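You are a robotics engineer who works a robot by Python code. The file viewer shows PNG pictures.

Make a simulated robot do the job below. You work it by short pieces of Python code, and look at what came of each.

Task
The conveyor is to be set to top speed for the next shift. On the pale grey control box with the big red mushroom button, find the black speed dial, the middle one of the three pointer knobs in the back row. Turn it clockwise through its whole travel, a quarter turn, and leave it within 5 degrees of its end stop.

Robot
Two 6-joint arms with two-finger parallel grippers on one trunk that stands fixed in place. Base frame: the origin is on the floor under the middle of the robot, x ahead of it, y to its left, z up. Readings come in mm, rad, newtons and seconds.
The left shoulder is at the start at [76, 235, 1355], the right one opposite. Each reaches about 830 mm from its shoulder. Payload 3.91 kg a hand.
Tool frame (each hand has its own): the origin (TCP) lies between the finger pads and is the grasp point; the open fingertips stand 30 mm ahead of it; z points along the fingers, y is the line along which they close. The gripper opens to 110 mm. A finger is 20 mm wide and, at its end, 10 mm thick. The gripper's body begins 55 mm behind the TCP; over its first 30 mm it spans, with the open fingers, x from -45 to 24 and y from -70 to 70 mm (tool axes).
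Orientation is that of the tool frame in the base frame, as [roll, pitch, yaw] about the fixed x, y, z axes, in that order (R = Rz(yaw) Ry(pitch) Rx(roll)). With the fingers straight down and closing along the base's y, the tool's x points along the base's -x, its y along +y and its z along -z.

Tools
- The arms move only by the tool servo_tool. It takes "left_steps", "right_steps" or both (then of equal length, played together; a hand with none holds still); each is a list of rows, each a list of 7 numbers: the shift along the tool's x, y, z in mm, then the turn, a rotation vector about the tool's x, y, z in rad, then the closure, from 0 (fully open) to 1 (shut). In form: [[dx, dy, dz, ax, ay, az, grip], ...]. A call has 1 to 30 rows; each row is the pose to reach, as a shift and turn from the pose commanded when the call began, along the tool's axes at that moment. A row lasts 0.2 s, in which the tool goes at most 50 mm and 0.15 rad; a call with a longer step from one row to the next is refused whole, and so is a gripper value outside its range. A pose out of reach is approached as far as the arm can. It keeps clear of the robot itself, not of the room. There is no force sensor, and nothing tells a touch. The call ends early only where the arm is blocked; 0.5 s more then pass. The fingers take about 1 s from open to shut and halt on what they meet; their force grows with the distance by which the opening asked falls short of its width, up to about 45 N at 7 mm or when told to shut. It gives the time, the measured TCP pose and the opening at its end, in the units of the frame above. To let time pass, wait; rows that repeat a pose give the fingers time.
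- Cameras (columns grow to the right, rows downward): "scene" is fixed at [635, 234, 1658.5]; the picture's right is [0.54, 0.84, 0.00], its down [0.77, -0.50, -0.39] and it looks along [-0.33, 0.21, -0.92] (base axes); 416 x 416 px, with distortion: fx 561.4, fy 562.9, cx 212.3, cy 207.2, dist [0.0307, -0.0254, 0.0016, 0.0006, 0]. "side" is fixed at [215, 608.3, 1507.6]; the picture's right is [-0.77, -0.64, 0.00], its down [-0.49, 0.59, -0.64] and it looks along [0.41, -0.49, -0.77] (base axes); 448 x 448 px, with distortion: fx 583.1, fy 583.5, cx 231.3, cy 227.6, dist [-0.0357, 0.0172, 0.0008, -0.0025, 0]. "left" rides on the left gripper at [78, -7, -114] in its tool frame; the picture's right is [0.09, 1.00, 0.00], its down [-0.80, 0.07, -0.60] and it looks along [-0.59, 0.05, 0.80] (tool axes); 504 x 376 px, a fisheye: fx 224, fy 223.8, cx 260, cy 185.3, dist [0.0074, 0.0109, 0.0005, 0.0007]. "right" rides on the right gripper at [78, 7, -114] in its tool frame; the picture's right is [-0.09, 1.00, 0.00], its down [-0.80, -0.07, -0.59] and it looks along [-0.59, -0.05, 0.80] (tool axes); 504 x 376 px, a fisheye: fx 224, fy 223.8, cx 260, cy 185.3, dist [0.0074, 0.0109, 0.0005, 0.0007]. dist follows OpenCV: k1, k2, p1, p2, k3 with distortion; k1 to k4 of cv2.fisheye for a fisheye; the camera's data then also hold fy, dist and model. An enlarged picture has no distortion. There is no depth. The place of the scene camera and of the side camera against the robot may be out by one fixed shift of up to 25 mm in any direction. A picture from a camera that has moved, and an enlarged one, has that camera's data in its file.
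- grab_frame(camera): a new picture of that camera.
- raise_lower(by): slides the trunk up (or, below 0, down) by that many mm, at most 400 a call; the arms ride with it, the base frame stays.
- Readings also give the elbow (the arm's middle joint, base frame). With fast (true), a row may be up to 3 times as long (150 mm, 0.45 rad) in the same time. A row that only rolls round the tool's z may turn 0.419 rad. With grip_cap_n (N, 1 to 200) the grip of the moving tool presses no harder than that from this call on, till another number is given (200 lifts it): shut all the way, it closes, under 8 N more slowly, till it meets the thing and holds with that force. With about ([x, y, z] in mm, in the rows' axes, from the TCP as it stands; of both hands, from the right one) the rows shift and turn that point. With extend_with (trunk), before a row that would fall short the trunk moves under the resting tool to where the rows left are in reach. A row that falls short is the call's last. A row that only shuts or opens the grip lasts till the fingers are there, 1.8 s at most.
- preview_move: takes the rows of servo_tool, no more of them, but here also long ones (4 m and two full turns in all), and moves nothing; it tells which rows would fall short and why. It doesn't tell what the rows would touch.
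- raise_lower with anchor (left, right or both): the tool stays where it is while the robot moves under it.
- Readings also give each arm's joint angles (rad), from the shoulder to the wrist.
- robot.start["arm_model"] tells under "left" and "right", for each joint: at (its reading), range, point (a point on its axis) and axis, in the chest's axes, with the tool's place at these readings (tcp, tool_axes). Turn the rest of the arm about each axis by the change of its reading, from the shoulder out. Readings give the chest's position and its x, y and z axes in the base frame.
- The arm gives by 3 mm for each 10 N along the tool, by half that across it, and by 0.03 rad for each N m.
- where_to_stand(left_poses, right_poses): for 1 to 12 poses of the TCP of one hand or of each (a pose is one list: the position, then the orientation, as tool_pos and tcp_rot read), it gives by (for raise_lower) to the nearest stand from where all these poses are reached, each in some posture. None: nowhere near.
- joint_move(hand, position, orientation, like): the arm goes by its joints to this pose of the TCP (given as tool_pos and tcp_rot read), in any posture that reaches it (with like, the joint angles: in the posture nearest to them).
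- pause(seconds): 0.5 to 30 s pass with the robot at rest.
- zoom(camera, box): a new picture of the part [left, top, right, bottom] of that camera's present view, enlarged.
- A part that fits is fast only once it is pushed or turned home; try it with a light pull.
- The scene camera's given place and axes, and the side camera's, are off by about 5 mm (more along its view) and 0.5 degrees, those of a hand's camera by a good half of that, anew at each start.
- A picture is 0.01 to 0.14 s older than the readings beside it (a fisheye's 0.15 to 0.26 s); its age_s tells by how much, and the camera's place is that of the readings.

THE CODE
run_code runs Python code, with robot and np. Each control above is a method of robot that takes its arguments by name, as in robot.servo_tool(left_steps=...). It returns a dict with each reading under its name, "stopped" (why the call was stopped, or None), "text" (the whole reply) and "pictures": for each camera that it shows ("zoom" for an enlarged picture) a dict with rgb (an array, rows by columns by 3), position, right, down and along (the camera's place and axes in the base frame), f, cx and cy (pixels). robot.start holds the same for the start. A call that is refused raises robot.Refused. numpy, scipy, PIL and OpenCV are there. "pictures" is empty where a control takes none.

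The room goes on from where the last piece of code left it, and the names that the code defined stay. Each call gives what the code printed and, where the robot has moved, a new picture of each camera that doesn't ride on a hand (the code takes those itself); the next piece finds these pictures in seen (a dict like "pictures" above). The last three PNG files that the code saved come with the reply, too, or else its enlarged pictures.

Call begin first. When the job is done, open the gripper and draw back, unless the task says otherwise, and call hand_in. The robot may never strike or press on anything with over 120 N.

Request:
begin()

```text
The code runs in /workdir/runs/start0.
t: 0.0
left_tool_pos: [310.4, 415.6, 1005.2]
left_tcp_rot: [-3.14, -0.002, 3.141]
left_width: 109.9
left_joint angles: [-0.213, 0.995, 0.0, 2.199, 0.981, -1.716, 0.471]
left_elbow: [39.7, 529.6, 1167.8]
right_tool_pos: [598.6, 20.0, 1036.8]
right_tcp_rot: [3.141, -0.002, 3.141]
right_width: 110.0
right_joint angles: [0.899, -0.314, 0.0, 1.044, -0.12, -1.906, 0.394]
right_elbow: [336.9, -93.6, 1153.7]
trunk travel left (down, up): [-850.0, 90.0]
chest position: [5.6, 2.5, 1354.0]
chest axes: [[1.0, 0.0004, -0.0034], [-0.0004, 1.0, -0.0024], [0.0034, 0.0024, 1.0]]
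at 0 s; pictures: scene, side
```

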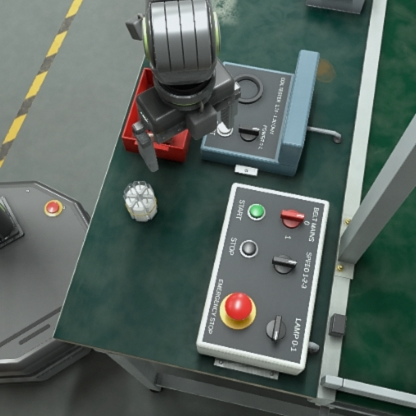

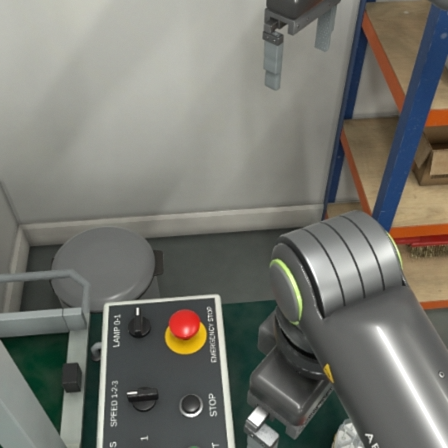

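```python
from PIL import Image
print(robot.start.keys())
for k,v in robot.start['pictures'].items():
    print(k,{a:b for a,b in v.items() if a!='rgb'})
print(robot.start['arm_model'])
z1=robot.zoom(camera='scene',box=[190,170,350,390])
z2=robot.zoom(camera='side',box=[85,285,245,448])
l=robot.grab_frame(camera='left')
r=robot.grab_frame(camera='right')
print(z1['text'])
print(l['text'])
for z in (z1,z2,l,r):
    for k,v in z['pictures'].items():
        print(k,v['rgb'].shape,{a:b for a,b in v.items() if a!='rgb'})
Image.fromarray(z1['pictures']['zoom']['rgb']).save('z1.png')
Image.fromarray(z2['pictures']['zoom']['rgb']).save('z2.png')
Image.fromarray(np.vstack([l['pictures']['left']['rgb'],r['pictures']['right']['rgb']])).save('lr.png')
```

```text
dict_keys(['stopped', 'text', 't', 'left_tool_pos', 'left_tcp_rot', 'left_width', 'left_joint angles', 'left_elbow', 'right_tool_pos', 'right_tcp_rot', 'right_width', 'right_joint angles', 'right_elbow', 'trunk travel left (down, up)', 'chest position', 'chest axes', 'pictures', 'arm_model'])
scene {'position': array([ 635. ,  234. , 1658.5]), 'right': array([0.5405, 0.8413, 0.    ]), 'down': array([ 0.774 , -0.4973, -0.392 ]), 'along': array([-0.3298,  0.2119, -0.92  ]), 'f': 561.4, 'cx': 212.3, 'cy': 207.2, 'fy': 562.9, 'dist': array([ 0.0307, -0.0254,  0.0016,  0.0006,  0.    ]), 'model': 'radial', 'age_s': 0.027}
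right {'position': array([ 520.9,   26.2, 1149.5]), 'right': array([ 8.630e-02,  9.963e-01, -1.000e-04]), 'down': array([ 0.8011, -0.0693,  0.5944]), 'along': array([ 0.5922, -0.0514, -0.8042]), 'f': 224.0, 'cx': 260.0, 'cy': 185.3, 'fy': 223.8, 'dist': array([0.0074, 0.0109, 0.0005, 0.0007]), 'model': 'fisheye', 'age_s': 0.203}
left {'position': array([ 232.2,  406.1, 1120.6]), 'right': array([-0.0893,  0.996 , -0.0019]), 'down': array([0.8011, 0.0729, 0.594 ]), 'along': array([ 0.5917,  0.0516, -0.8045]), 'f': 224.0, 'cx': 260.0, 'cy': 185.3, 'fy': 223.8, 'dist': array([0.0074, 0.0109, 0.0005, 0.0007]), 'model': 'fisheye', 'age_s': 0.17}
side {'position': array([ 215. ,  608.3, 1507.6]), 'right': array([-0.7699, -0.6382,  0.    ]), 'down': array([-0.4924,  0.594 , -0.6361]), 'along': array([ 0.406 , -0.4897, -0.7716]), 'f': 583.1, 'cx': 231.3, 'cy': 227.6, 'fy': 583.5, 'dist': array([-0.0357,  0.0172,  0.0008, -0.0025,  0.    ]), 'model': 'radial', 'age_s': 0.019}
{'left': {'at': [-0.21276, 0.99414, 0.0, 2.19981, 0.98122, -1.71548, 0.47054], 'range': [[-1.15192, 2.96706], [-0.40143, 2.56563], [0.0, 0.0], [0.03491, 2.51327], [-2.86234, 2.86234], [-2.00713, 2.00713], [-3.00197, 3.00197]], 'point': [[75.4, 161.7, 0.8], [71.8, 231.6, 1.4], [55.7, 319.4, -54.0], [37.6, 525.1, -187.3], [128.4, 497.6, -184.5], [302.2, 409.1, -155.4], [302.5, 409.3, -210.4]], 'axis': [[0.0008, -0.9683, -0.2497], [0.9781, 0.0527, -0.2012], [0.0, 0.0, 0.0], [-0.1403, -0.547, -0.8253], [-0.8813, 0.4489, -0.1477], [-0.4531, -0.8914, -0.0058], [-0.0057, -0.0036, 1.0]], 'slides': [False, False, False, False, False, False, False], 'tcp': [303.3, 409.7, -345.4], 'tool_axes': [[-1.0, -0.0002, -0.0057], [-0.0003, 1.0, 0.0036], [0.0057, 0.0036, -1.0]]}, 'right': {'at': [0.89832, -0.31381, 0.0, 1.04353, -0.1199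, -1.90625, 0.39427], 'range': [[-1.15192, 2.96706], [-0.40143, 2.56563], [0.0, 0.0], [0.03491, 2.51327], [-2.86234, 2.86234], [-2.00713, 2.00713], [-3.00197, 3.00197]], 'point': [[75.4, -168.3, 0.0], [89.0, -236.7, 6.2], [158.6, -195.8, -60.9], [333.5, -96.6, -202.3], [419.5, -58.3, -189.8], [591.0, 13.0, -123.7], [591.3, 13.2, -178.7]], 'axis': [[-0.0008, -0.9695, 0.2451], [-0.6204, -0.1917, -0.7605], [0.0, 0.0, 0.0], [0.4184, -0.901, -0.1142], [0.8699, 0.3615, 0.3355], [0.3842, -0.9232, -0.0016], [0.0055, 0.004, -1.0]], 'slides': [False, False, False, False, False, False, False], 'tcp': [592.1, 13.7, -313.7], 'tool_axes': [[-1.0, 0.0, -0.0055], [0.0, 1.0, 0.004], [0.0055, 0.004, -1.0]]}}
1.90 times; it has an f, cx and cy of its own
taken
zoom (416, 416, 3) {'position': array([ 635. ,  234. , 1658.5]), 'right': array([0.5405, 0.8413, 0.    ]), 'down': array([ 0.774 , -0.4973, -0.392 ]), 'along': array([-0.3298,  0.2119, -0.92  ]), 'f': 1068.2, 'cx': 98.4, 'cy': 70.5, 'age_s': 0.027}
zoom (448, 448, 3) {'position': array([ 215. ,  608.3, 1507.6]), 'right': array([-0.7699, -0.6382,  0.    ]), 'down': array([-0.4924,  0.594 , -0.6361]), 'along': array([ 0.406 , -0.4897, -0.7716]), 'f': 1594.5, 'cx': 405.3, 'cy': -157.0, 'age_s': 0.019}
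left (376, 504, 3) {'position': array([ 232.2,  406.1, 1120.6]), 'right': array([-0.0893,  0.996 , -0.0019]), 'down': array([0.8011, 0.0729, 0.594 ]), 'along': array([ 0.5917,  0.0516, -0.8045]), 'f': 224.0, 'cx': 260.0, 'cy': 185.3, 'fy': 223.8, 'dist': array([0.0074, 0.0109, 0.0005, 0.0007]), 'model': 'fisheye', 'age_s': 0.17}
right (376, 504, 3) {'position': array([ 520.9,   26.2, 1149.5]), 'right': array([ 8.630e-02,  9.963e-01, -1.000e-04]), 'down': array([ 0.8011, -0.0693,  0.5944]), 'along': array([ 0.5922, -0.0514, -0.8042]), 'f': 224.0, 'cx': 260.0, 'cy': 185.3, 'fy': 223.8, 'dist': array([0.0074, 0.0109, 0.0005, 0.0007]), 'model': 'fisheye', 'age_s': 0.203}
at 0 s; pictures: z1.png, z2.png, lr.png
```

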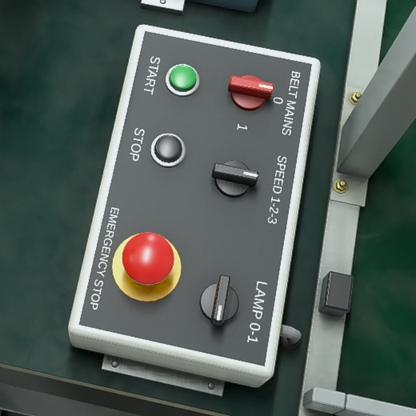

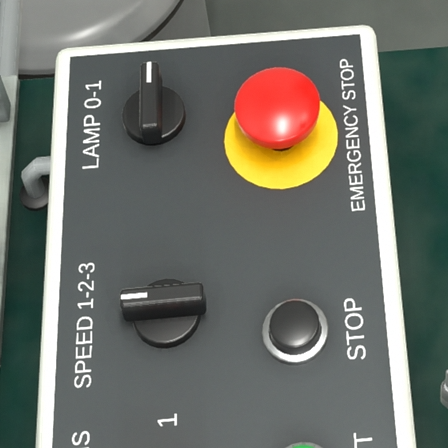

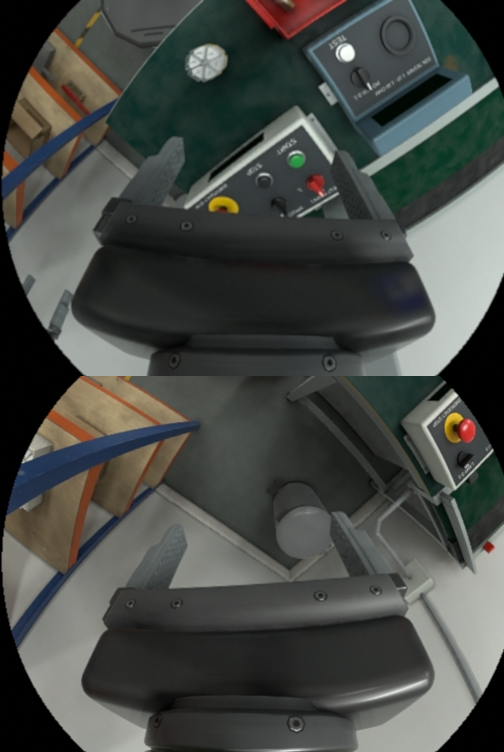

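```python
import cv2
from scipy.spatial.transform import Rotation as Rot
np.set_printoptions(precision=3,suppress=True,linewidth=150)
def ray(p,u,v):
    fx=p['f'];fy=p.get('fy',fx)
    K=np.array([[fx,0,p['cx']],[0,fy,p['cy']],[0,0,1.]])
    pt=np.array([[[u,v]]],float)
    m=p.get('model')
    if m=='fisheye': x,y=cv2.fisheye.undistortPoints(pt,K,np.array(p['dist'],float))[0,0]
    elif m=='radial': x,y=cv2.undistortPoints(pt,K,np.array(p['dist'],float))[0,0]
    else: x,y=(u-p['cx'])/fx,(v-p['cy'])/fy
    d=x*np.array(p['right'])+y*np.array(p['down'])+np.array(p['along'])
    return np.array(p['position'],float),d/np.linalg.norm(d)
def proj(p,P):
    P=np.atleast_2d(np.array(P,float))-p['position']
    c=np.stack([P@p['right'],P@p['down'],P@p['along']],1)
    fx=p['f'];fy=p.get('fy',fx)
    K=np.array([[fx,0,p['cx']],[0,fy,p['cy']],[0,0,1.]])
    m=p.get('model')
    if m=='fisheye': return cv2.fisheye.projectPoints(c[None],np.zeros(3),np.zeros(3),K,np.array(p['dist'],float))[0][0]
    if m=='radial': return cv2.projectPoints(c,np.zeros(3),np.zeros(3),K,np.array(p['dist'],float))[0][:,0]
    return np.stack([c[:,0]/c[:,2]*fx+p['cx'],c[:,1]/c[:,2]*fy+p['cy']],1)
def tri(rays):
    A=np.zeros((3,3));b=np.zeros(3)
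    for o,d in rays:
        M=np.eye(3)-np.outer(d,d);A+=M;b+=M@o
    P=np.linalg.solve(A,b)
    return P,[round(float(np.linalg.norm(np.cross(P-o,d))),1) for o,d in rays]
def onz(p,u,v,z):
    o,d=ray(p,u,v);return o+d*(z-o[2])/d[2]
Z1=z1['pictures']['zoom'];Z2=z2['pictures']['zoom'];L0=l['pictures']['left'];R0=r['pictures']['right']
for n,a,b in [('speed mark',(249,177),(134,296)),('speed top',(236,174),(163,293)),('lamp mark',(219,311),(149,72)),('stop',(168,147),(295,321)),('estop',(148,257),(277,103)),('corner FL',(69,338),(373,27)),('corner BL',(271,377),(59,51))]:
    print(n,tri([ray(Z1,*a),ray(Z2,*b)]))
print('stop',tri([ray(Z1,168,147),ray(Z2,295,321),ray(L0,264,181)]))
print('start',tri([ray(Z1,182,77),ray(L0,296,159)]))
print('estop',tri([ray(Z1,148,257),ray(R0,467,430-376)]))
```

```text
speed mark (array([486.607, 465.813, 860.392]), [2.5, 2.5])
speed top (array([478.564, 457.82 , 860.848]), [3.5, 3.5])
lamp mark (array([558.856, 385.395, 864.698]), [2.7, 2.7])
stop (array([429.456, 428.318, 851.87 ]), [3.1, 3.1])
estop (array([498.254, 362.493, 872.263]), [2.8, 2.8])
corner FL (array([509.807, 283.675, 830.108]), [3.5, 3.5])
corner BL (array([617.001, 395.251, 835.992]), [2.8, 2.8])
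stop (array([428.425, 428.589, 846.514]), [3.8, 3.9, 2.6])
start (array([385.204, 473.81 , 843.643]), [2.8, 2.8])
estop (array([502.106, 367.889, 845.773]), [6.5, 6.5])
at 0 s; pictures: none, as the robot has not moved
```

```python
S=robot.start['pictures']['scene'];D=robot.start['pictures']['side']
print('post base',[onz(S,u,v,z) for u,v in [(338,258),(356,264),(345,238)] for z in (780,)])
print('black block',tri([ray(S,338,324),ray(D,72,374)]))
print('table corner',tri([ray(S,313,347),ray(D,96,351)]))
for u,v in [(416,128),(416,188),(416,160)]:
    print([onz(S,u,v,z) for z in (900,1000,1100,1200)])
for u,v in [(0,343),(45,448),(0,400)]:
    print([onz(D,u,v,z) for z in (900,1000,1100,1200)])
Image.fromarray(S['rgb']).resize((1040,1040),Image.LANCZOS).save('a.png')
Image.fromarray(D['rgb']).resize((1120,1120),Image.LANCZOS).save('b.png')
```

```text
post base [array([506.758, 560.552, 780.   ]), array([530.55 , 578.869, 780.   ]), array([485.546, 591.605, 780.   ])]
black block (array([590.74 , 485.235, 801.951]), [3.4, 3.4])
table corner (array([598.215, 437.856, 786.799]), [1.5, 1.5])
[array([421.764, 747.577, 900.   ]), array([ 449.877,  679.868, 1000.   ]), array([ 477.99 ,  612.158, 1100.   ]), array([ 506.103,  544.449, 1200.   ])]
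[array([500.34 , 679.847, 900.   ]), array([ 518.093,  621.067, 1000.   ]), array([ 535.847,  562.287, 1100.   ]), array([ 553.6  ,  503.507, 1200.   ])]
[array([464.598, 710.683, 900.   ]), array([ 487.063,  647.838, 1000.   ]), array([ 509.529,  584.992, 1100.   ]), array([ 531.995,  522.147, 1200.   ])]
[array([630.907, 528.47 , 900.   ]), array([ 562.457,  541.609, 1000.   ]), array([ 494.006,  554.747, 1100.   ]), array([ 425.555,  567.886, 1200.   ])]
[array([494.453, 572.584, 900.   ]), array([ 448.46 ,  578.462, 1000.   ]), array([ 402.467,  584.341, 1100.   ]), array([ 356.474,  590.219, 1200.   ])]
[array([573.32 , 570.801, 900.   ]), array([ 514.347,  576.973, 1000.   ]), array([ 455.374,  583.144, 1100.   ]), array([ 396.401,  589.316, 1200.   ])]
at 0 s; pictures: a.png, b.png
```

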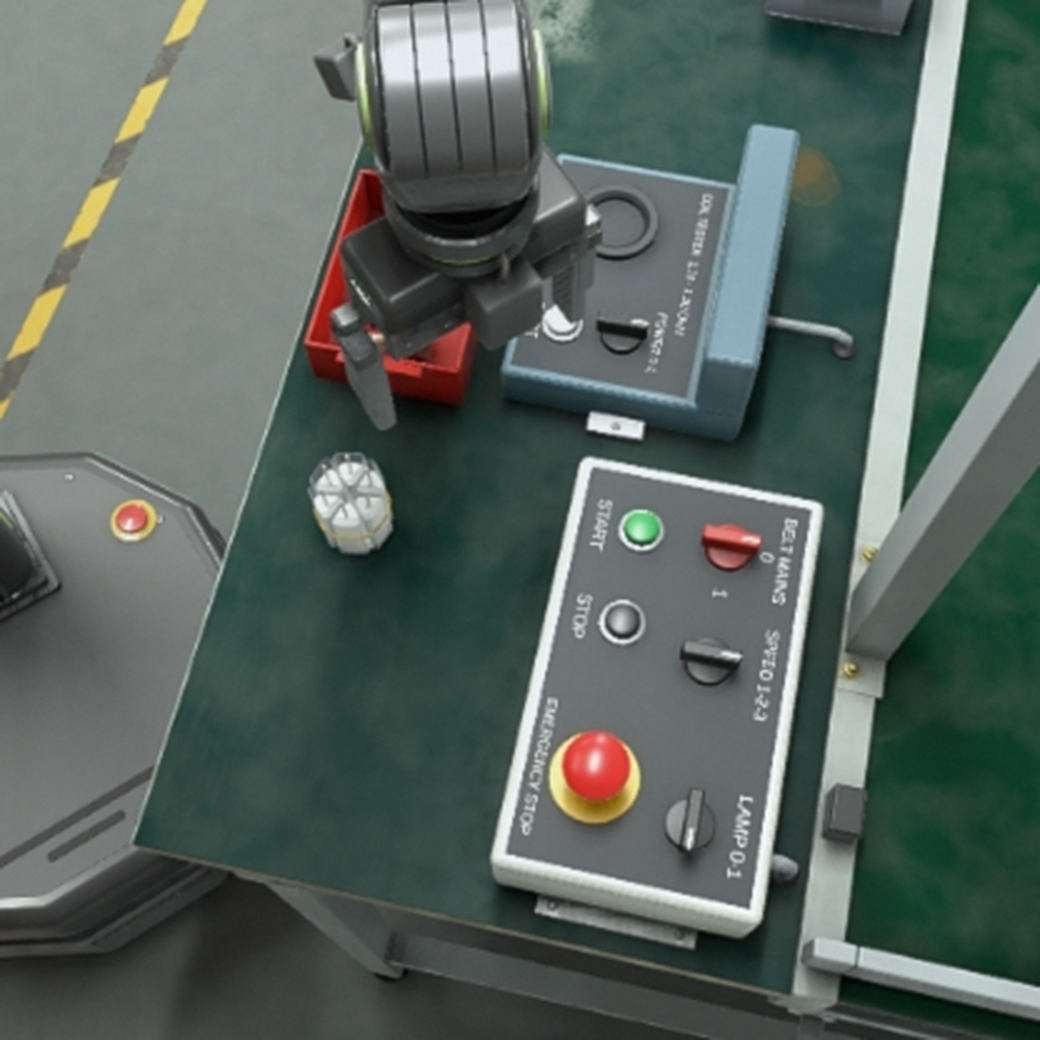

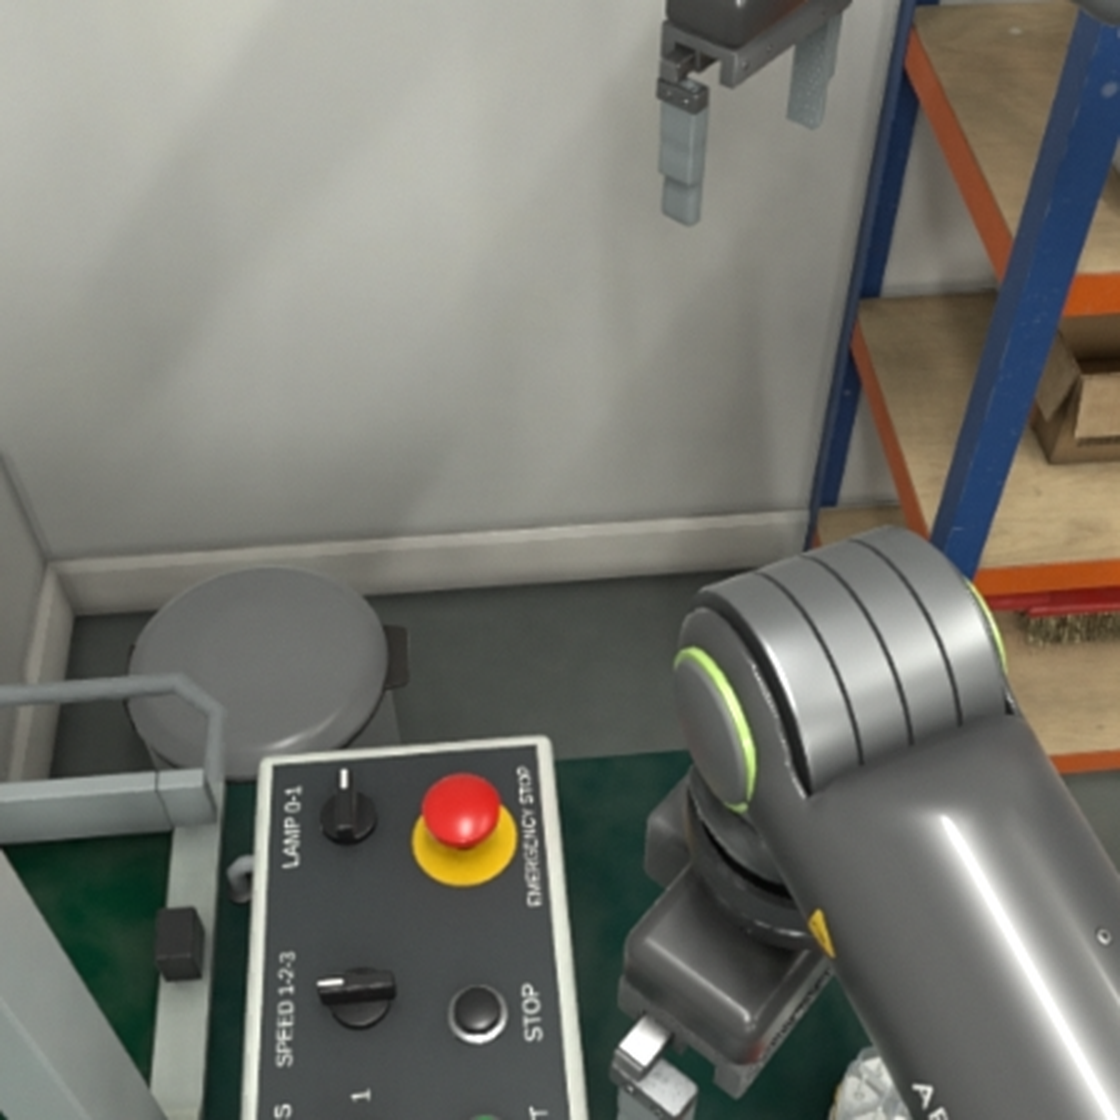

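```python
state=dict(robot.start)
def pose(st=None):
    st=st or state
    return np.array(st['left_tool_pos'],float),Rot.from_euler('xyz',st['left_tcp_rot'])
Rdown=Rot.from_matrix(np.diag([-1,1,-1.]))
def Ryaw(deg): return Rot.from_euler('z',deg,degrees=True)*Rdown
def yaw_of(R):
    y=R.as_matrix()[:,1];return np.degrees(np.arctan2(-y[0],y[1]))
def rows_to(P,R,grip,step=25,astep=0.1,hold=1,frm=None):
    p0,R0_=frm or pose()
    d=R0_.inv().apply(np.array(P,float)-p0);rv=(R0_.inv()*R).as_rotvec()
    n=int(max(1,np.ceil(np.linalg.norm(d)/step),np.ceil(np.linalg.norm(rv)/astep)))
    rows=[list(d*(i/n))+list(rv*(i/n))+[grip] for i in range(1,n+1)]
    return [[float(x) for x in r] for r in rows+[rows[-1]]*hold]
def show(res):
    p,R=pose(res)
    print('t',res['t'],'stopped',res['stopped'],'pos',p,'yaw %.2f'%yaw_of(R),'z',R.as_matrix()[:,2],'w',res['left_width'],'\n q',res['left_joint angles'],'elbow',res['left_elbow'],'chest',res.get('chest position'))
def go(P,R,grip,cap=None,**k):
    global state
    kw={} if cap is None else {'grip_cap_n':cap}
    res=robot.servo_tool(left_steps=rows_to(P,R,grip,**k),**kw)
    state=res;show(res);return res
rows=rows_to([470,450,990],Ryaw(45),0.55)
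print(robot.preview_move(left_steps=rows)['text'])
res=go([470,450,990],Ryaw(45),0.55)
print(res['text'])
L1=robot.grab_frame(camera='left')['pictures']['left']
Image.fromarray(L1['rgb']).resize((1008,752),Image.LANCZOS).save('a.png')
print(proj(L1,[478,458,860]))
```

```text
every row is in reach
t 2.9 stopped None pos [469.1 446.2 991.1] yaw 45.01 z [ 0.002  0.001 -1.   ] w 49.7 
 q [0.258, 0.731, 0.0, 1.651, 0.75, -1.876, 0.906] elbow [183.3, 464.2, 1109.7] chest [5.5, 3.4, 1353.8]
t: 2.9
left_tool_pos: [469.1, 446.2, 991.1]
left_tcp_rot: [-3.141, 0.002, -2.356]
left_width: 49.7
left_joint angles: [0.258, 0.731, 0.0, 1.651, 0.75, -1.876, 0.906]
left_elbow: [183.3, 464.2, 1109.7]
right_tool_pos: [599.6, 18.4, 1036.7]
right_tcp_rot: [-3.14, -0.002, 3.141]
right_width: 110.0
right_joint angles: [0.897, -0.314, 0.0, 1.047, -0.122, -1.909, 0.393]
right_elbow: [337.5, -93.0, 1151.0]
left joints allow a turn about the tool's z of: [3.84, -2.094]
trunk travel left (down, up): [-850.0, 90.0]
chest position: [5.5, 3.4, 1353.8]
chest axes: [[1.0, 0.0, -0.0041], [0.0, 1.0, -0.0023], [0.0041, 0.0023, 1.0]]
[[260.466 124.223]]
at 3 s; pictures: scene, side, a.png
```

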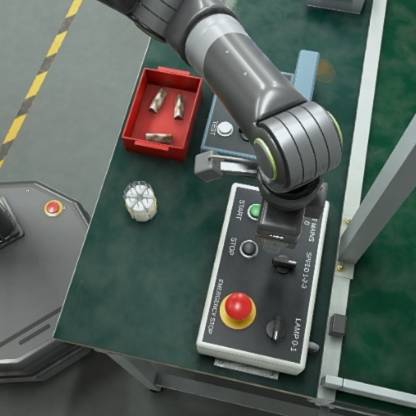

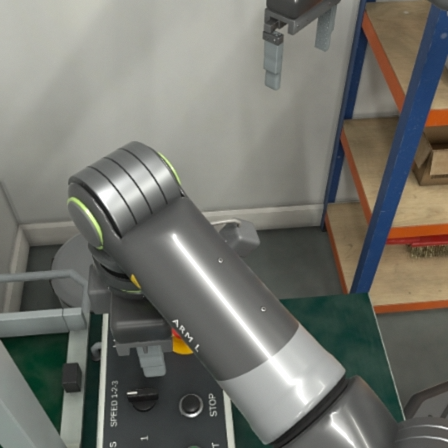

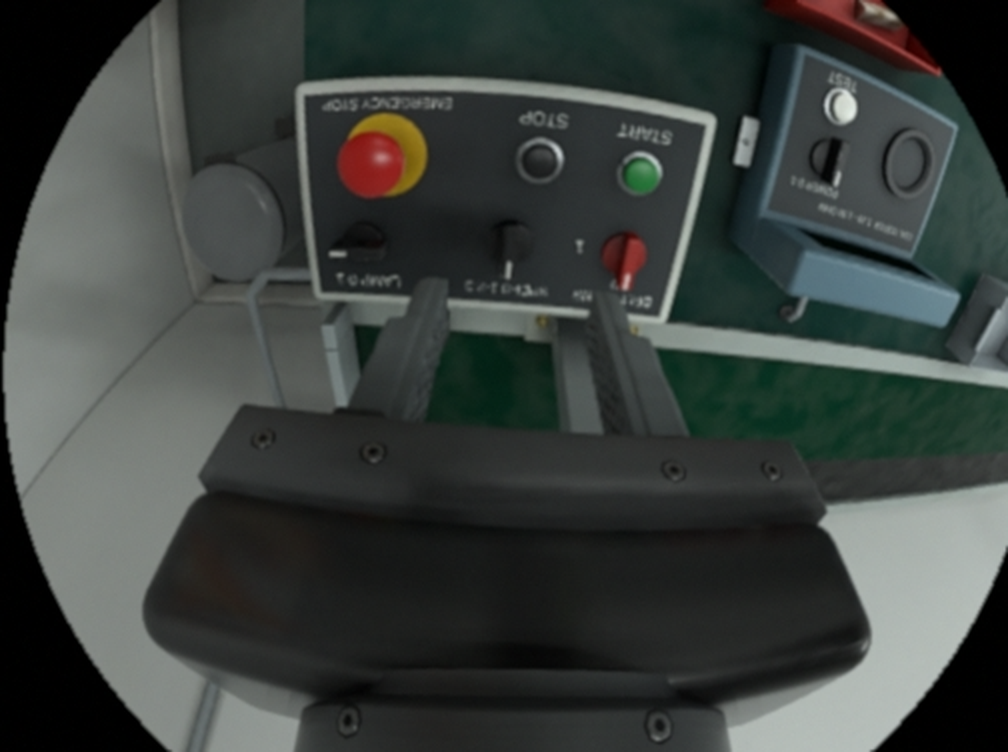

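```python
views=[]
def zoomat(cam,P,half,pic=None):
    pic=pic or robot.grab_frame(camera=cam)['pictures'][cam]
    u,v=proj(pic,P)[0]
    z=robot.zoom(camera=cam,box=[int(u-half),int(v-half),int(u+half),int(v+half)])['pictures']['zoom']
    return z
C=np.array([480,456,852.])
zA=zoomat('left',C,32);print({a:b for a,b in zA.items() if a!='rgb'},zA['rgb'].shape)
zS=zoomat('scene',C,35,seen['scene'])
go([510,410,960],Ryaw(45),0.55);robot.pause(seconds=0.5)
zB=zoomat('left',C,36)
go([445,485,960],Ryaw(45),0.55);robot.pause(seconds=0.5)
zC=zoomat('left',C,36)
go([478,456,925],Ryaw(45),0.55);robot.pause(seconds=0.5)
zD=zoomat('left',C,40)
def up(p,s=2): return np.array(Image.fromarray(p['rgb']).resize((p['rgb'].shape[1]*s,p['rgb'].shape[0]*s),Image.BICUBIC))
def gam(a,g=0.6): return (255*(a/255.)**g).astype(np.uint8)
print([z['rgb'].shape for z in (zA,zB,zC,zD)])
Image.fromarray(gam(np.vstack([np.hstack([zA['rgb'],zB['rgb']]),np.hstack([zC['rgb'],zD['rgb']])]))).save('a.png')
Image.fromarray(gam(up(zS))).save('b.png')
```

```text
{'position': array([ 418.6,  385.4, 1105.7]), 'right': array([-0.767,  0.642,  0.002]), 'down': array([0.517, 0.615, 0.595]), 'along': array([ 0.381,  0.457, -0.804]), 'f': 1594.8, 'cx': 267.6, 'cy': 736.0, 'age_s': 0.16} (504, 504, 3)
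t 4.1 stopped None pos [508.7 411.8 961. ] yaw 45.01 z [-0.001  0.001 -1.   ] w 49.7 
 q [0.36, 0.56, 0.0, 1.504, 0.56, -1.857, 0.84] elbow [221.8, 412.8, 1084.8] chest [5.8, 3.1, 1353.8]
t 5.9 stopped None pos [446.  485.1 958.3] yaw 45.01 z [ 0.002  0.001 -1.   ] w 49.7 
 q [0.168, 0.792, 0.0, 1.585, 0.792, -1.738, 0.838] elbow [151.9, 480.6, 1118.1] chest [5.3, 3.6, 1353.8]
t 7.4 stopped None pos [477.4 455.5 925.2] yaw 45.01 z [-0.003 -0.    -1.   ] w 49.7 
 q [0.251, 0.642, 0.0, 1.461, 0.634, -1.724, 0.782] elbow [186.1, 440.4, 1090.9] chest [5.7, 3.3, 1353.8]
[(504, 504, 3), (504, 504, 3), (504, 504, 3), (504, 504, 3)]
at 8 s; pictures: scene, side, a.png, b.png
```

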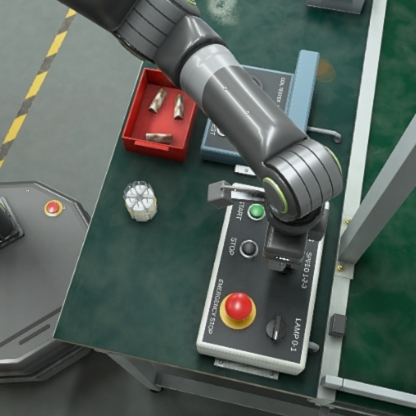

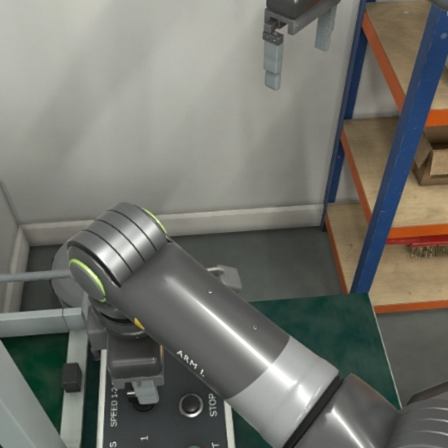

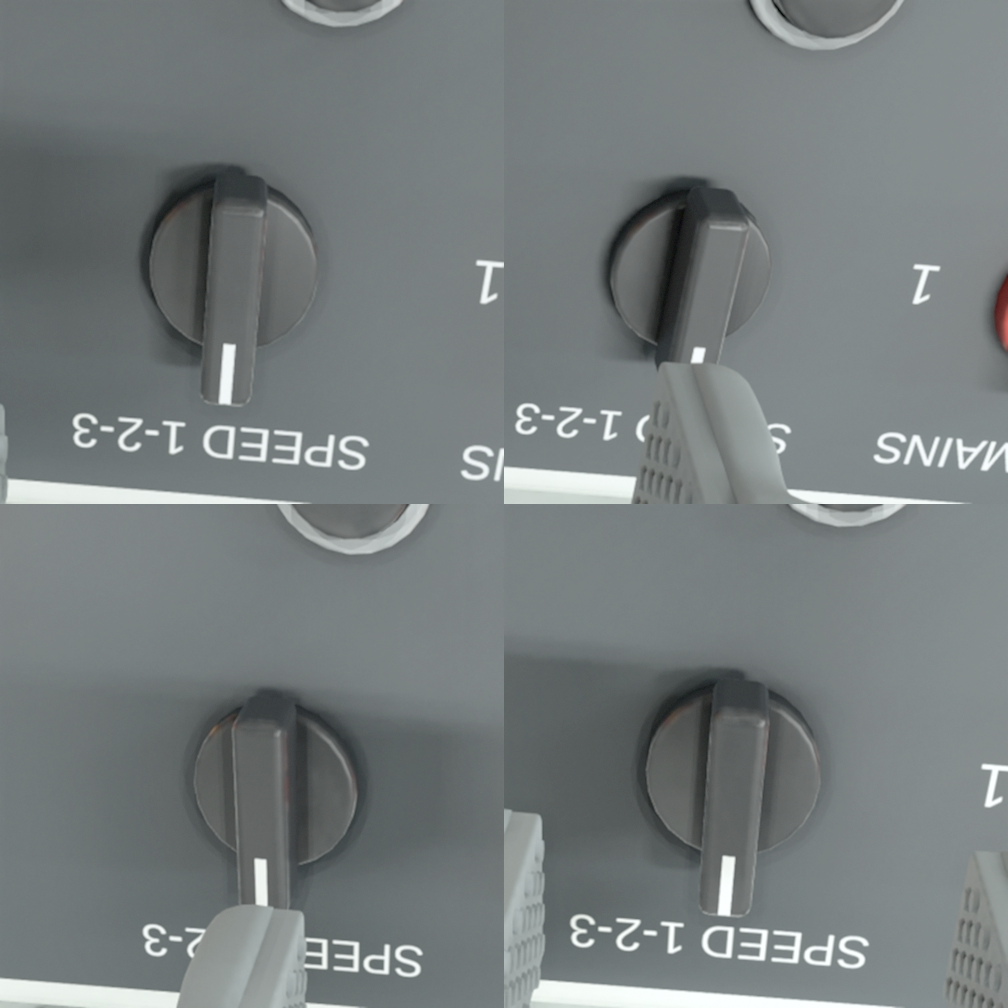

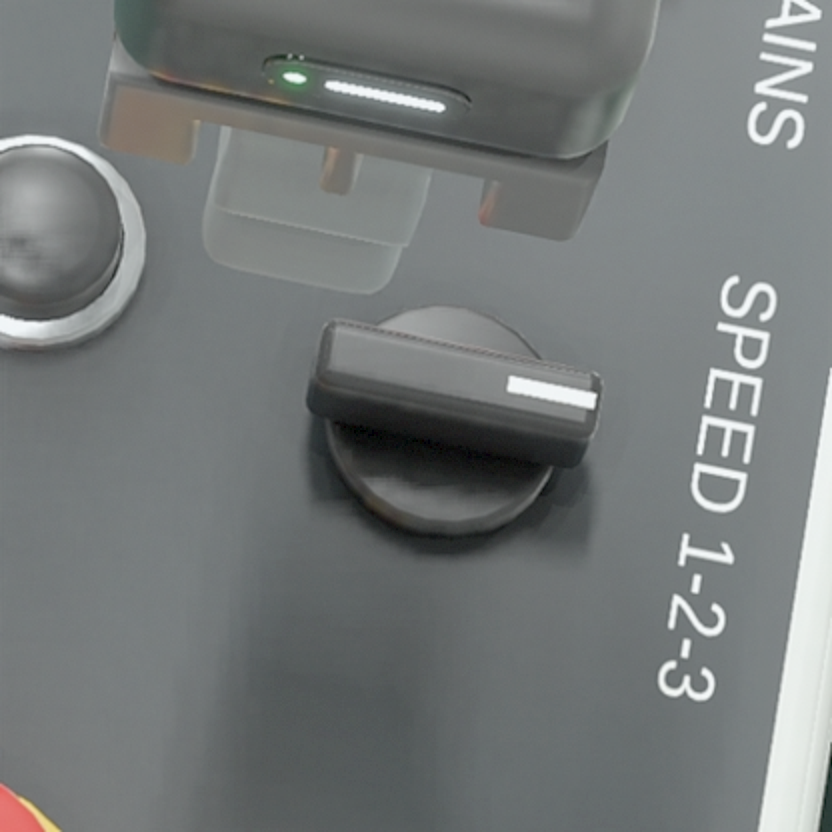

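```python
def T(*a): return tri([ray(p,u,v) for p,u,v in a])
mi=T((zA,229,345),(zB,699-504,348),(zC,261,859-504),(zD,728.5-504,856-504));print('mark inner',mi)
mo=T((zA,225.5,404),(zD,726-504,914-504));print('mark outer',mo)
print('tail top',T((zA,240,209),(zB,729-504,226),(zC,260,728-504),(zD,741-504,725-504)))
print('skirt centre',T((zA,233,267),(zB,690-504,270),(zC,275,786-504),(zD,733-504,771-504)))
print('3 left',T((zA,73,432),(zB,515-504,416),(zC,143,940-504),(zD,571-504,932-504)))
print('1 bottom',T((zA,488,262),(zB,927-504,265),(zD,994-504,766-504)))
zt=mi[0][2]
for n,p,pts in [('A',zA,[(240,209),(229,345),(225.5,404),(216,209),(265,211),(201,400),(251,403)]),('D',zD,[(237,221),(224.5,352),(222,410),(210,220),(264,222),(197,405),(247,408)])]:
    print(n);print(np.array([onz(p,u,v,zt) for u,v in pts]))
print('scene',onz(zS,508/2,384/2,zt),onz(zS,596/2,400/2,zt),onz(zS,325/2,350/2,zt))
```

```text
mark inner (array([493.871, 465.209, 846.38 ]), [0.8, 0.2, 0.2, 0.9])
mark outer (array([495.503, 466.857, 863.304]), [0.3, 0.3])
tail top (array([477.386, 449.135, 846.646]), [1.2, 0.2, 0.6, 1.6])
skirt centre (array([489.248, 460.428, 827.343]), [0.9, 0.2, 0.1, 0.9])
3 left (array([535.046, 466.23 , 822.976]), [0.6, 0.6, 0.1, 1.1])
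1 bottom (array([454.445, 490.231, 823.588]), [1.0, 0.2, 1.1])
A
[[476.47  448.395 846.38 ]
 [493.046 464.879 846.38 ]
 [500.63  472.734 846.38 ]
 [479.459 445.888 846.38 ]
 [473.566 451.256 846.38 ]
 [503.421 469.407 846.38 ]
 [497.084 475.464 846.38 ]]
D
[[478.863 450.123 846.38 ]
 [494.737 465.688 846.38 ]
 [502.06  473.581 846.38 ]
 [481.94  447.344 846.38 ]
 [475.784 452.904 846.38 ]
 [504.664 470.163 846.38 ]
 [498.582 475.992 846.38 ]]
scene [480.627 470.301 846.38 ] [488.377 478.446 846.38 ] [464.383 453.369 846.38 ]
at 8 s; pictures: none, as the robot has not moved
```

```python
C=np.array([489,460.5,838.])
V={}
def snap(name,half=40):
    global state
    state=robot.pause(seconds=0.5)
    f=robot.grab_frame(camera='left')['pictures']['left']
    z=zoomat('left',C,half,f)
    V[name]=(z,f,pose(state));return z
go([487,458,915],Ryaw(45),0.55);snap('E')
go([487,458,915],Ryaw(0),0.55);snap('F')
go([487,458,915],Ryaw(-45),0.55);snap('G')
Image.fromarray(gam(np.vstack([np.hstack([V['E'][0]['rgb'],V['F'][0]['rgb']]),np.hstack([V['G'][0]['rgb'],np.zeros((504,504,3),np.uint8)])]))).save('a.png')
Image.fromarray(gam(up(V['G'][1]))).save('b.png')
```

```text
t 8.8 stopped None pos [487.1 457.4 915.6] yaw 45.01 z [-0.001 -0.002 -1.   ] w 49.7 
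 q [0.279, 0.623, 0.0, 1.395, 0.611, -1.695, 0.75] elbow [192.2, 432.6, 1088.8] chest [5.4, 3.3, 1353.8]
t 11.2 stopped None pos [487.3 459.  915.8] yaw -0.15 z [ 0.004 -0.005 -1.   ] w 49.7 
 q [0.276, 0.627, 0.0, 1.393, 0.618, -1.686, -0.038] elbow [191.9, 438.3, 1088.2] chest [5.7, 3.4, 1353.8]
t 13.7 stopped None pos [486.5 458.  913.5] yaw -44.84 z [-0.007  0.    -1.   ] w 49.7 
 q [0.279, 0.618, 0.0, 1.393, 0.604, -1.696, -0.819] elbow [192.8, 431.1, 1088.7] chest [5.6, 3.3, 1353.8]
at 14 s; pictures: scene, side, a.png, b.png
```

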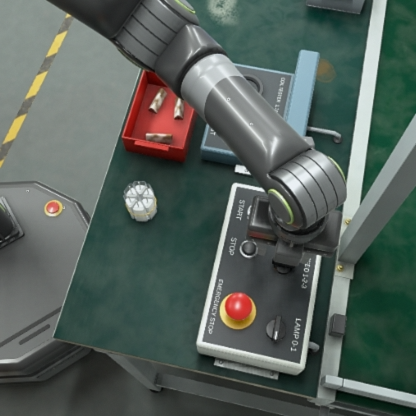

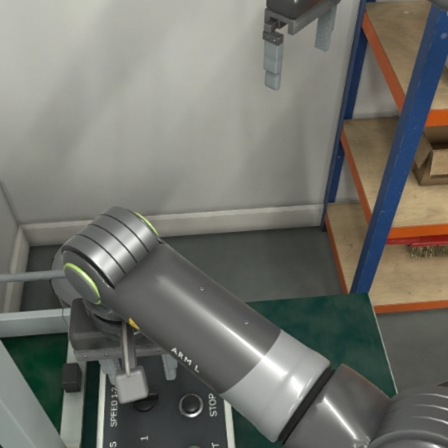

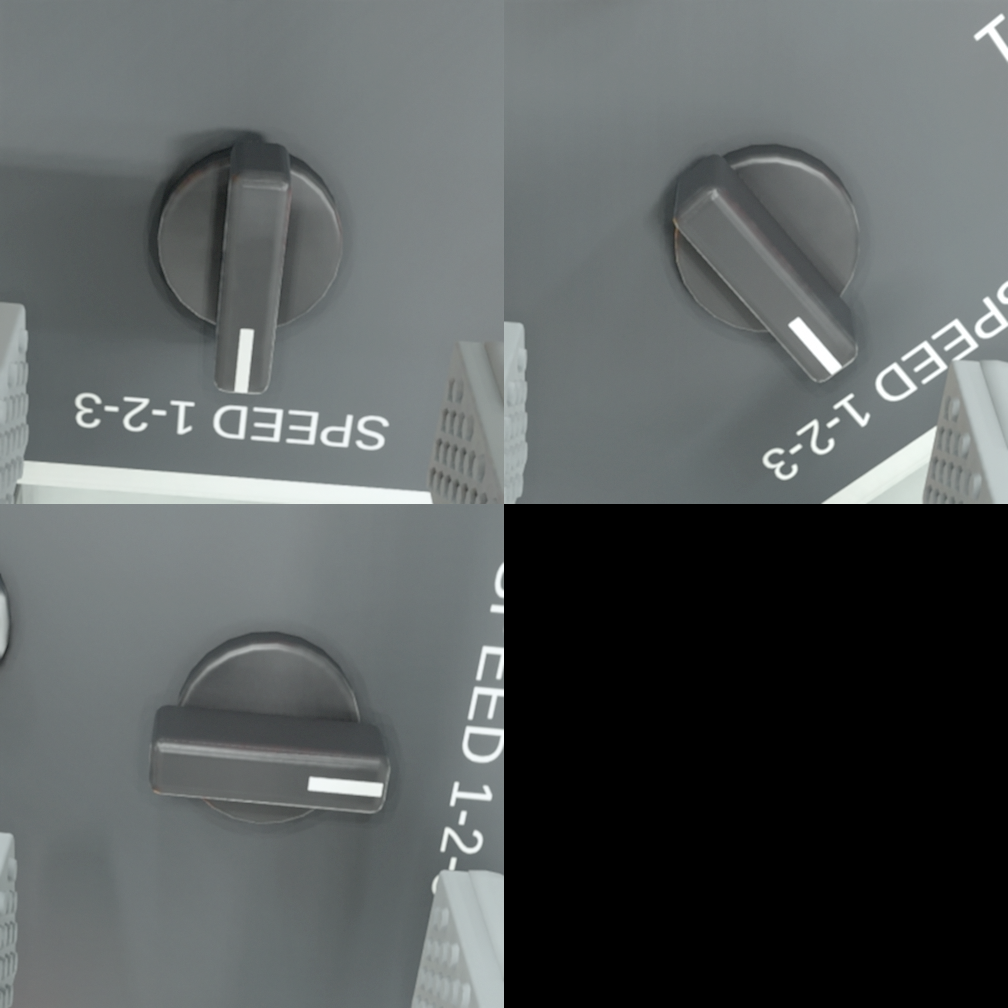

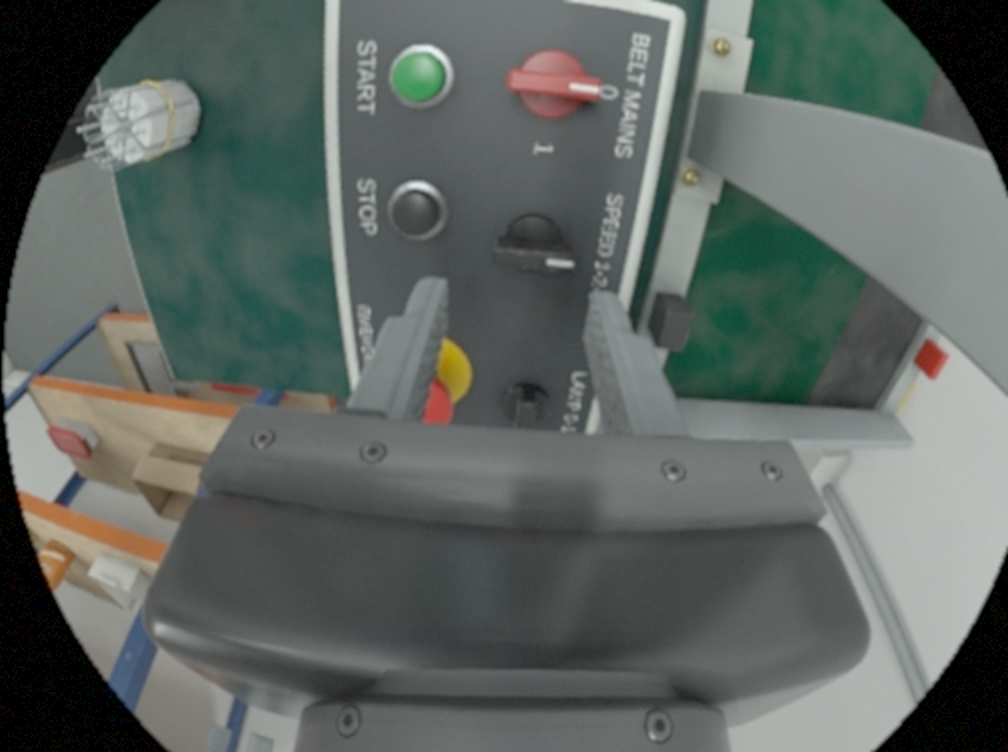

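```python
from scipy.optimize import least_squares
zE,zF,zG=V['E'][0],V['F'][0],V['G'][0]
obs={
'mi':[(zA,229,345),(zB,195,348),(zC,261,355),(zD,224.5,352),(zE,247,329),(zF,290,320),(zG,308.5,279.5)],
'mo':[(zA,225.5,404),(zD,222,410),(zE,241.5,392),(zF,333,371),(zG,382,286)],
'sk':[(zA,233,267),(zB,186,270),(zC,275,282),(zD,229,267),(zE,250,237),(zF,263,238),(zG,269,224)],
'3':[(zA,73,432),(zB,11,416),(zC,143,436),(zD,67,428),(zE,76,413)],
'tail':[(zA,240,209),(zB,225,226),(zC,260,224),(zD,237,221),(zE,259,183),(zF,193,208),(zG,156,264)],
}
def corr(p,x):
    Rc=np.stack([p['right'],p['down'],p['along']],1)
    R2=Rc@Rot.from_rotvec(x[3:6]).as_matrix()
    q=dict(p);q['position']=p['position']+Rc@x[:3];q['right'],q['down'],q['along']=R2.T
    return q
names=list(obs)
def resid(x):
    r=list(x[:3]/3.)+list(x[3:6]/0.005)
    for i,n in enumerate(names):
        P=x[6+3*i:9+3*i]
        for p,u,v in obs[n]:
            r+=list((proj(corr(p,x),P)[0]-[u,v])/(5. if n=='tail' else 3.))
    return np.array(r)
x0=np.concatenate([np.zeros(6)]+[T(*obs[n])[0] for n in names])
for n in names: print(n,T(*obs[n]))
s=least_squares(resid,x0,x_scale=np.r_[np.ones(3),np.ones(3)*.002,np.ones(3*len(names))])
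X=s.x;sd=np.sqrt(np.diag(np.linalg.inv(s.jac.T@s.jac)))
print(X[:6],sd[:6]);
for i,n in enumerate(names): print(n,X[6+3*i:9+3*i],sd[6+3*i:9+3*i])
print(s.fun)
```

```text
mi (array([494.862, 466.476, 842.712]), [0.8, 0.6, 0.7, 1.1, 0.6, 0.4, 1.0])
mo (array([502.872, 474.617, 842.087]), [0.9, 0.9, 0.6, 0.6, 0.8])
sk (array([490.652, 462.283, 821.058]), [0.8, 0.9, 1.3, 1.2, 0.7, 0.1, 1.1])
3 (array([535.07 , 466.195, 823.07 ]), [0.6, 0.7, 0.1, 1.1, 0.2])
tail (array([478.321, 450.166, 842.611]), [1.3, 0.9, 0.7, 1.7, 1.2, 0.4, 1.1])
[ 2.158  0.654  0.283 -0.008 -0.006 -0.002] [0.673 1.895 2.456 0.003 0.003 0.003]
mi [494.92  467.294 847.674] [0.339 0.302 3.249]
mo [502.391 474.975 848.16 ] [0.434 0.355 3.351]
sk [490.892 463.126 826.601] [0.352 0.304 3.321]
3 [536.545 468.608 824.094] [1.082 0.861 3.693]
tail [478.746 451.327 847.325] [0.453 0.39  3.376]
[ 0.719  0.218  0.094 -1.628 -1.2   -0.345 -0.555  0.683  0.389 -0.293 -0.443  0.026  0.13  -1.403  0.519  1.217 -0.509 -0.811  0.67   0.291 -0.571
  0.633 -0.351 -1.021  0.622  1.261 -0.261 -1.272  0.206  0.414 -0.38   0.628 -0.285 -0.214  0.483 -0.495  0.162 -1.676  0.286  1.789 -0.032 -0.342
  0.012  0.479 -0.239  0.347  0.354  0.885  0.123  0.128 -0.169 -1.618 -0.036  0.321 -0.371  1.166 -0.212 -0.253 -0.7    0.581 -0.004 -1.722  0.985
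  0.845 -0.389 -0.746  0.287  0.126]
at 14 s; pictures: none, as the robot has not moved
```

```python
p,R=V['E'][2]
for q in (zE,corr(zE,X)):
    rs=[]
    for u,v in [(25,304),(457,341)]:
        o,d=ray(q,u,v);o=R.inv().apply(o-p);d=R.inv().apply(d);rs.append((o,d))
        print('tip at z=30',o+d*(30-o[2])/d[2])
    t=(49.7)/(rs[1][1][1]/rs[1][1][2]-rs[0][1][1]/rs[0][1][2]);print('by width',[o+d*t/d[2] for o,d in rs])
C=np.array([490.7,463.1,838.])
go([490.7,463.1,915],Ryaw(45),0.7)
go([490.7,463.1,888],Ryaw(45),0.7,step=10);zH=snap('H',45)
zs=zoomat('scene',[478,458,870],35,seen['scene'])
zd=zoomat('side',[478,458,870],35,seen['side'])
Image.fromarray(gam(up(zH))).save('a.png')
Image.fromarray(gam(zs['rgb'])).save('b.png')
Image.fromarray(gam(zd['rgb'])).save('c.png')
```

```text
tip at z=30 [  9.926 -28.271  30.   ]
tip at z=30 [ 9.667 23.847 30.   ]
by width [array([ 13.081, -27.367,  23.34 ]), array([12.834, 22.333, 23.34 ])]
tip at z=30 [  7.818 -27.064  30.   ]
tip at z=30 [ 7.57  25.306 30.   ]
by width [array([ 11.367, -26.019,  22.672]), array([11.132, 23.681, 22.672])]
t 17.8 stopped None pos [491.  462.5 915.4] yaw 44.90 z [ 0.003  0.002 -1.   ] w 33.0 
 q [0.284, 0.63, 0.0, 1.375, 0.613, -1.681, 0.738] elbow [197.3, 435.9, 1090.6] chest [5.6, 3.4, 1353.8]
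t 18.8 stopped None pos [490.3 464.1 888.9] yaw 44.78 z [ 0.002 -0.003 -1.   ] w 33.0 
 q [0.284, 0.595, 0.0, 1.299, 0.579, -1.614, 0.7] elbow [194.8, 427.9, 1085.4] chest [5.8, 3.3, 1353.8]
at 19 s; pictures: scene, side, a.png, b.png, c.png
```

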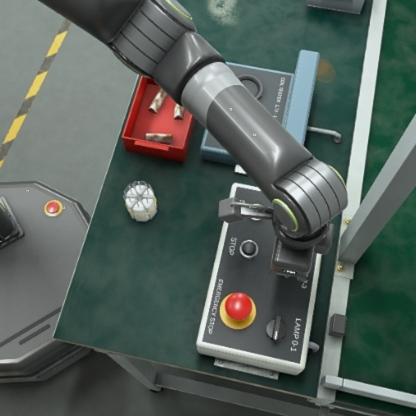

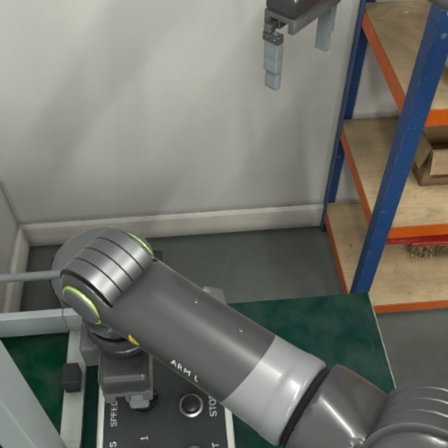

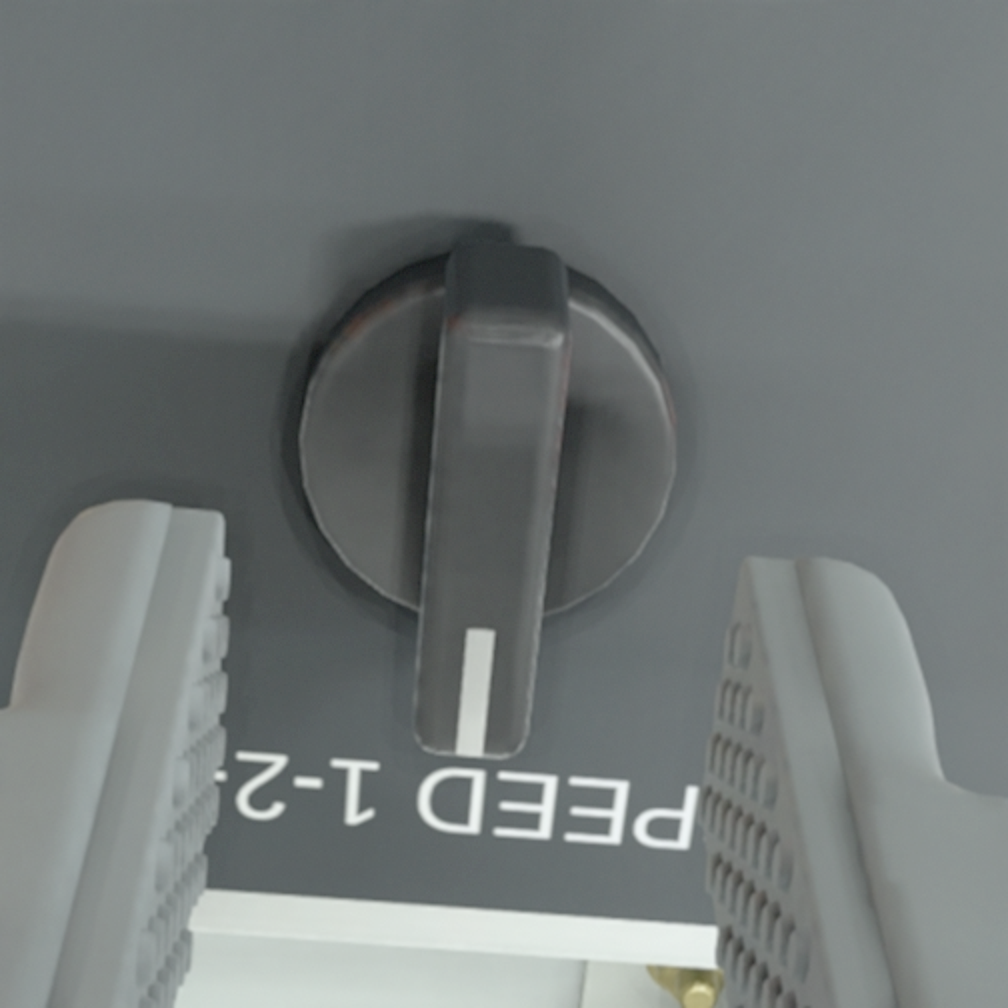

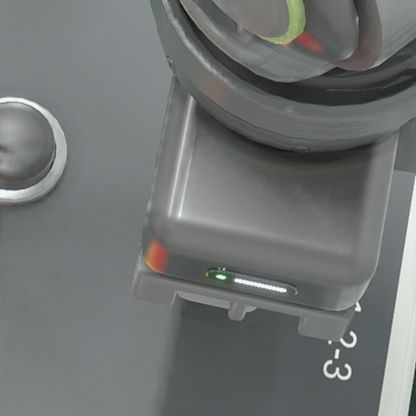

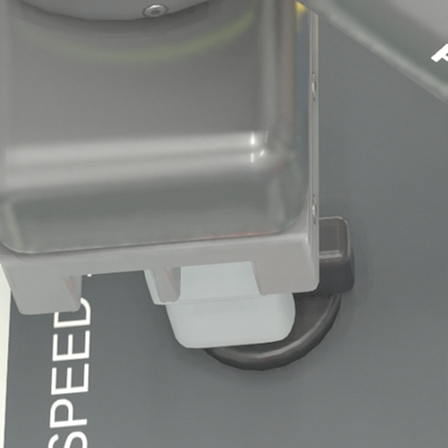

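```python
p,R=V['H'][2];q=corr(zH,X)
for u,v in [(223/2,513/2),(749/2,557/2)]:
    o,d=ray(q,u,v);o=R.inv().apply(o-p);d=R.inv().apply(d);print('tip',o+d*(30-o[2])/d[2])
print(onz(q,481/2,630/2,847.7),onz(q,470/2,754/2,847.7),onz(q,505/2,335/2,847.7),onz(q,488/2,442/2,826.6))
go([490.7,463.1,866],Ryaw(45),0.7,step=6,hold=2);zI=snap('I',45)
zd=zoomat('side',[478,458,860],35,seen['side'])
Image.fromarray(gam(up(zI))).save('a.png')
Image.fromarray(gam(up(zd))).save('b.png')
```

```text
tip [  8.266 -19.915  30.   ]
tip [ 8.16 15.48 30.  ]
[495.096 466.572 847.7  ] [502.695 474.227 847.7  ] [479.149 450.299 847.7  ] [491.21  462.601 826.6  ]
t 20.5 stopped None pos [490.3 463.8 863.9] yaw 44.78 z [ 0.003 -0.002 -1.   ] w 33.0 
 q [0.29, 0.565, 0.0, 1.225, 0.548, -1.552, 0.668] elbow [199.1, 416.9, 1081.6] chest [5.8, 3.2, 1353.8]
at 21 s; pictures: scene, side, a.png, b.png
```

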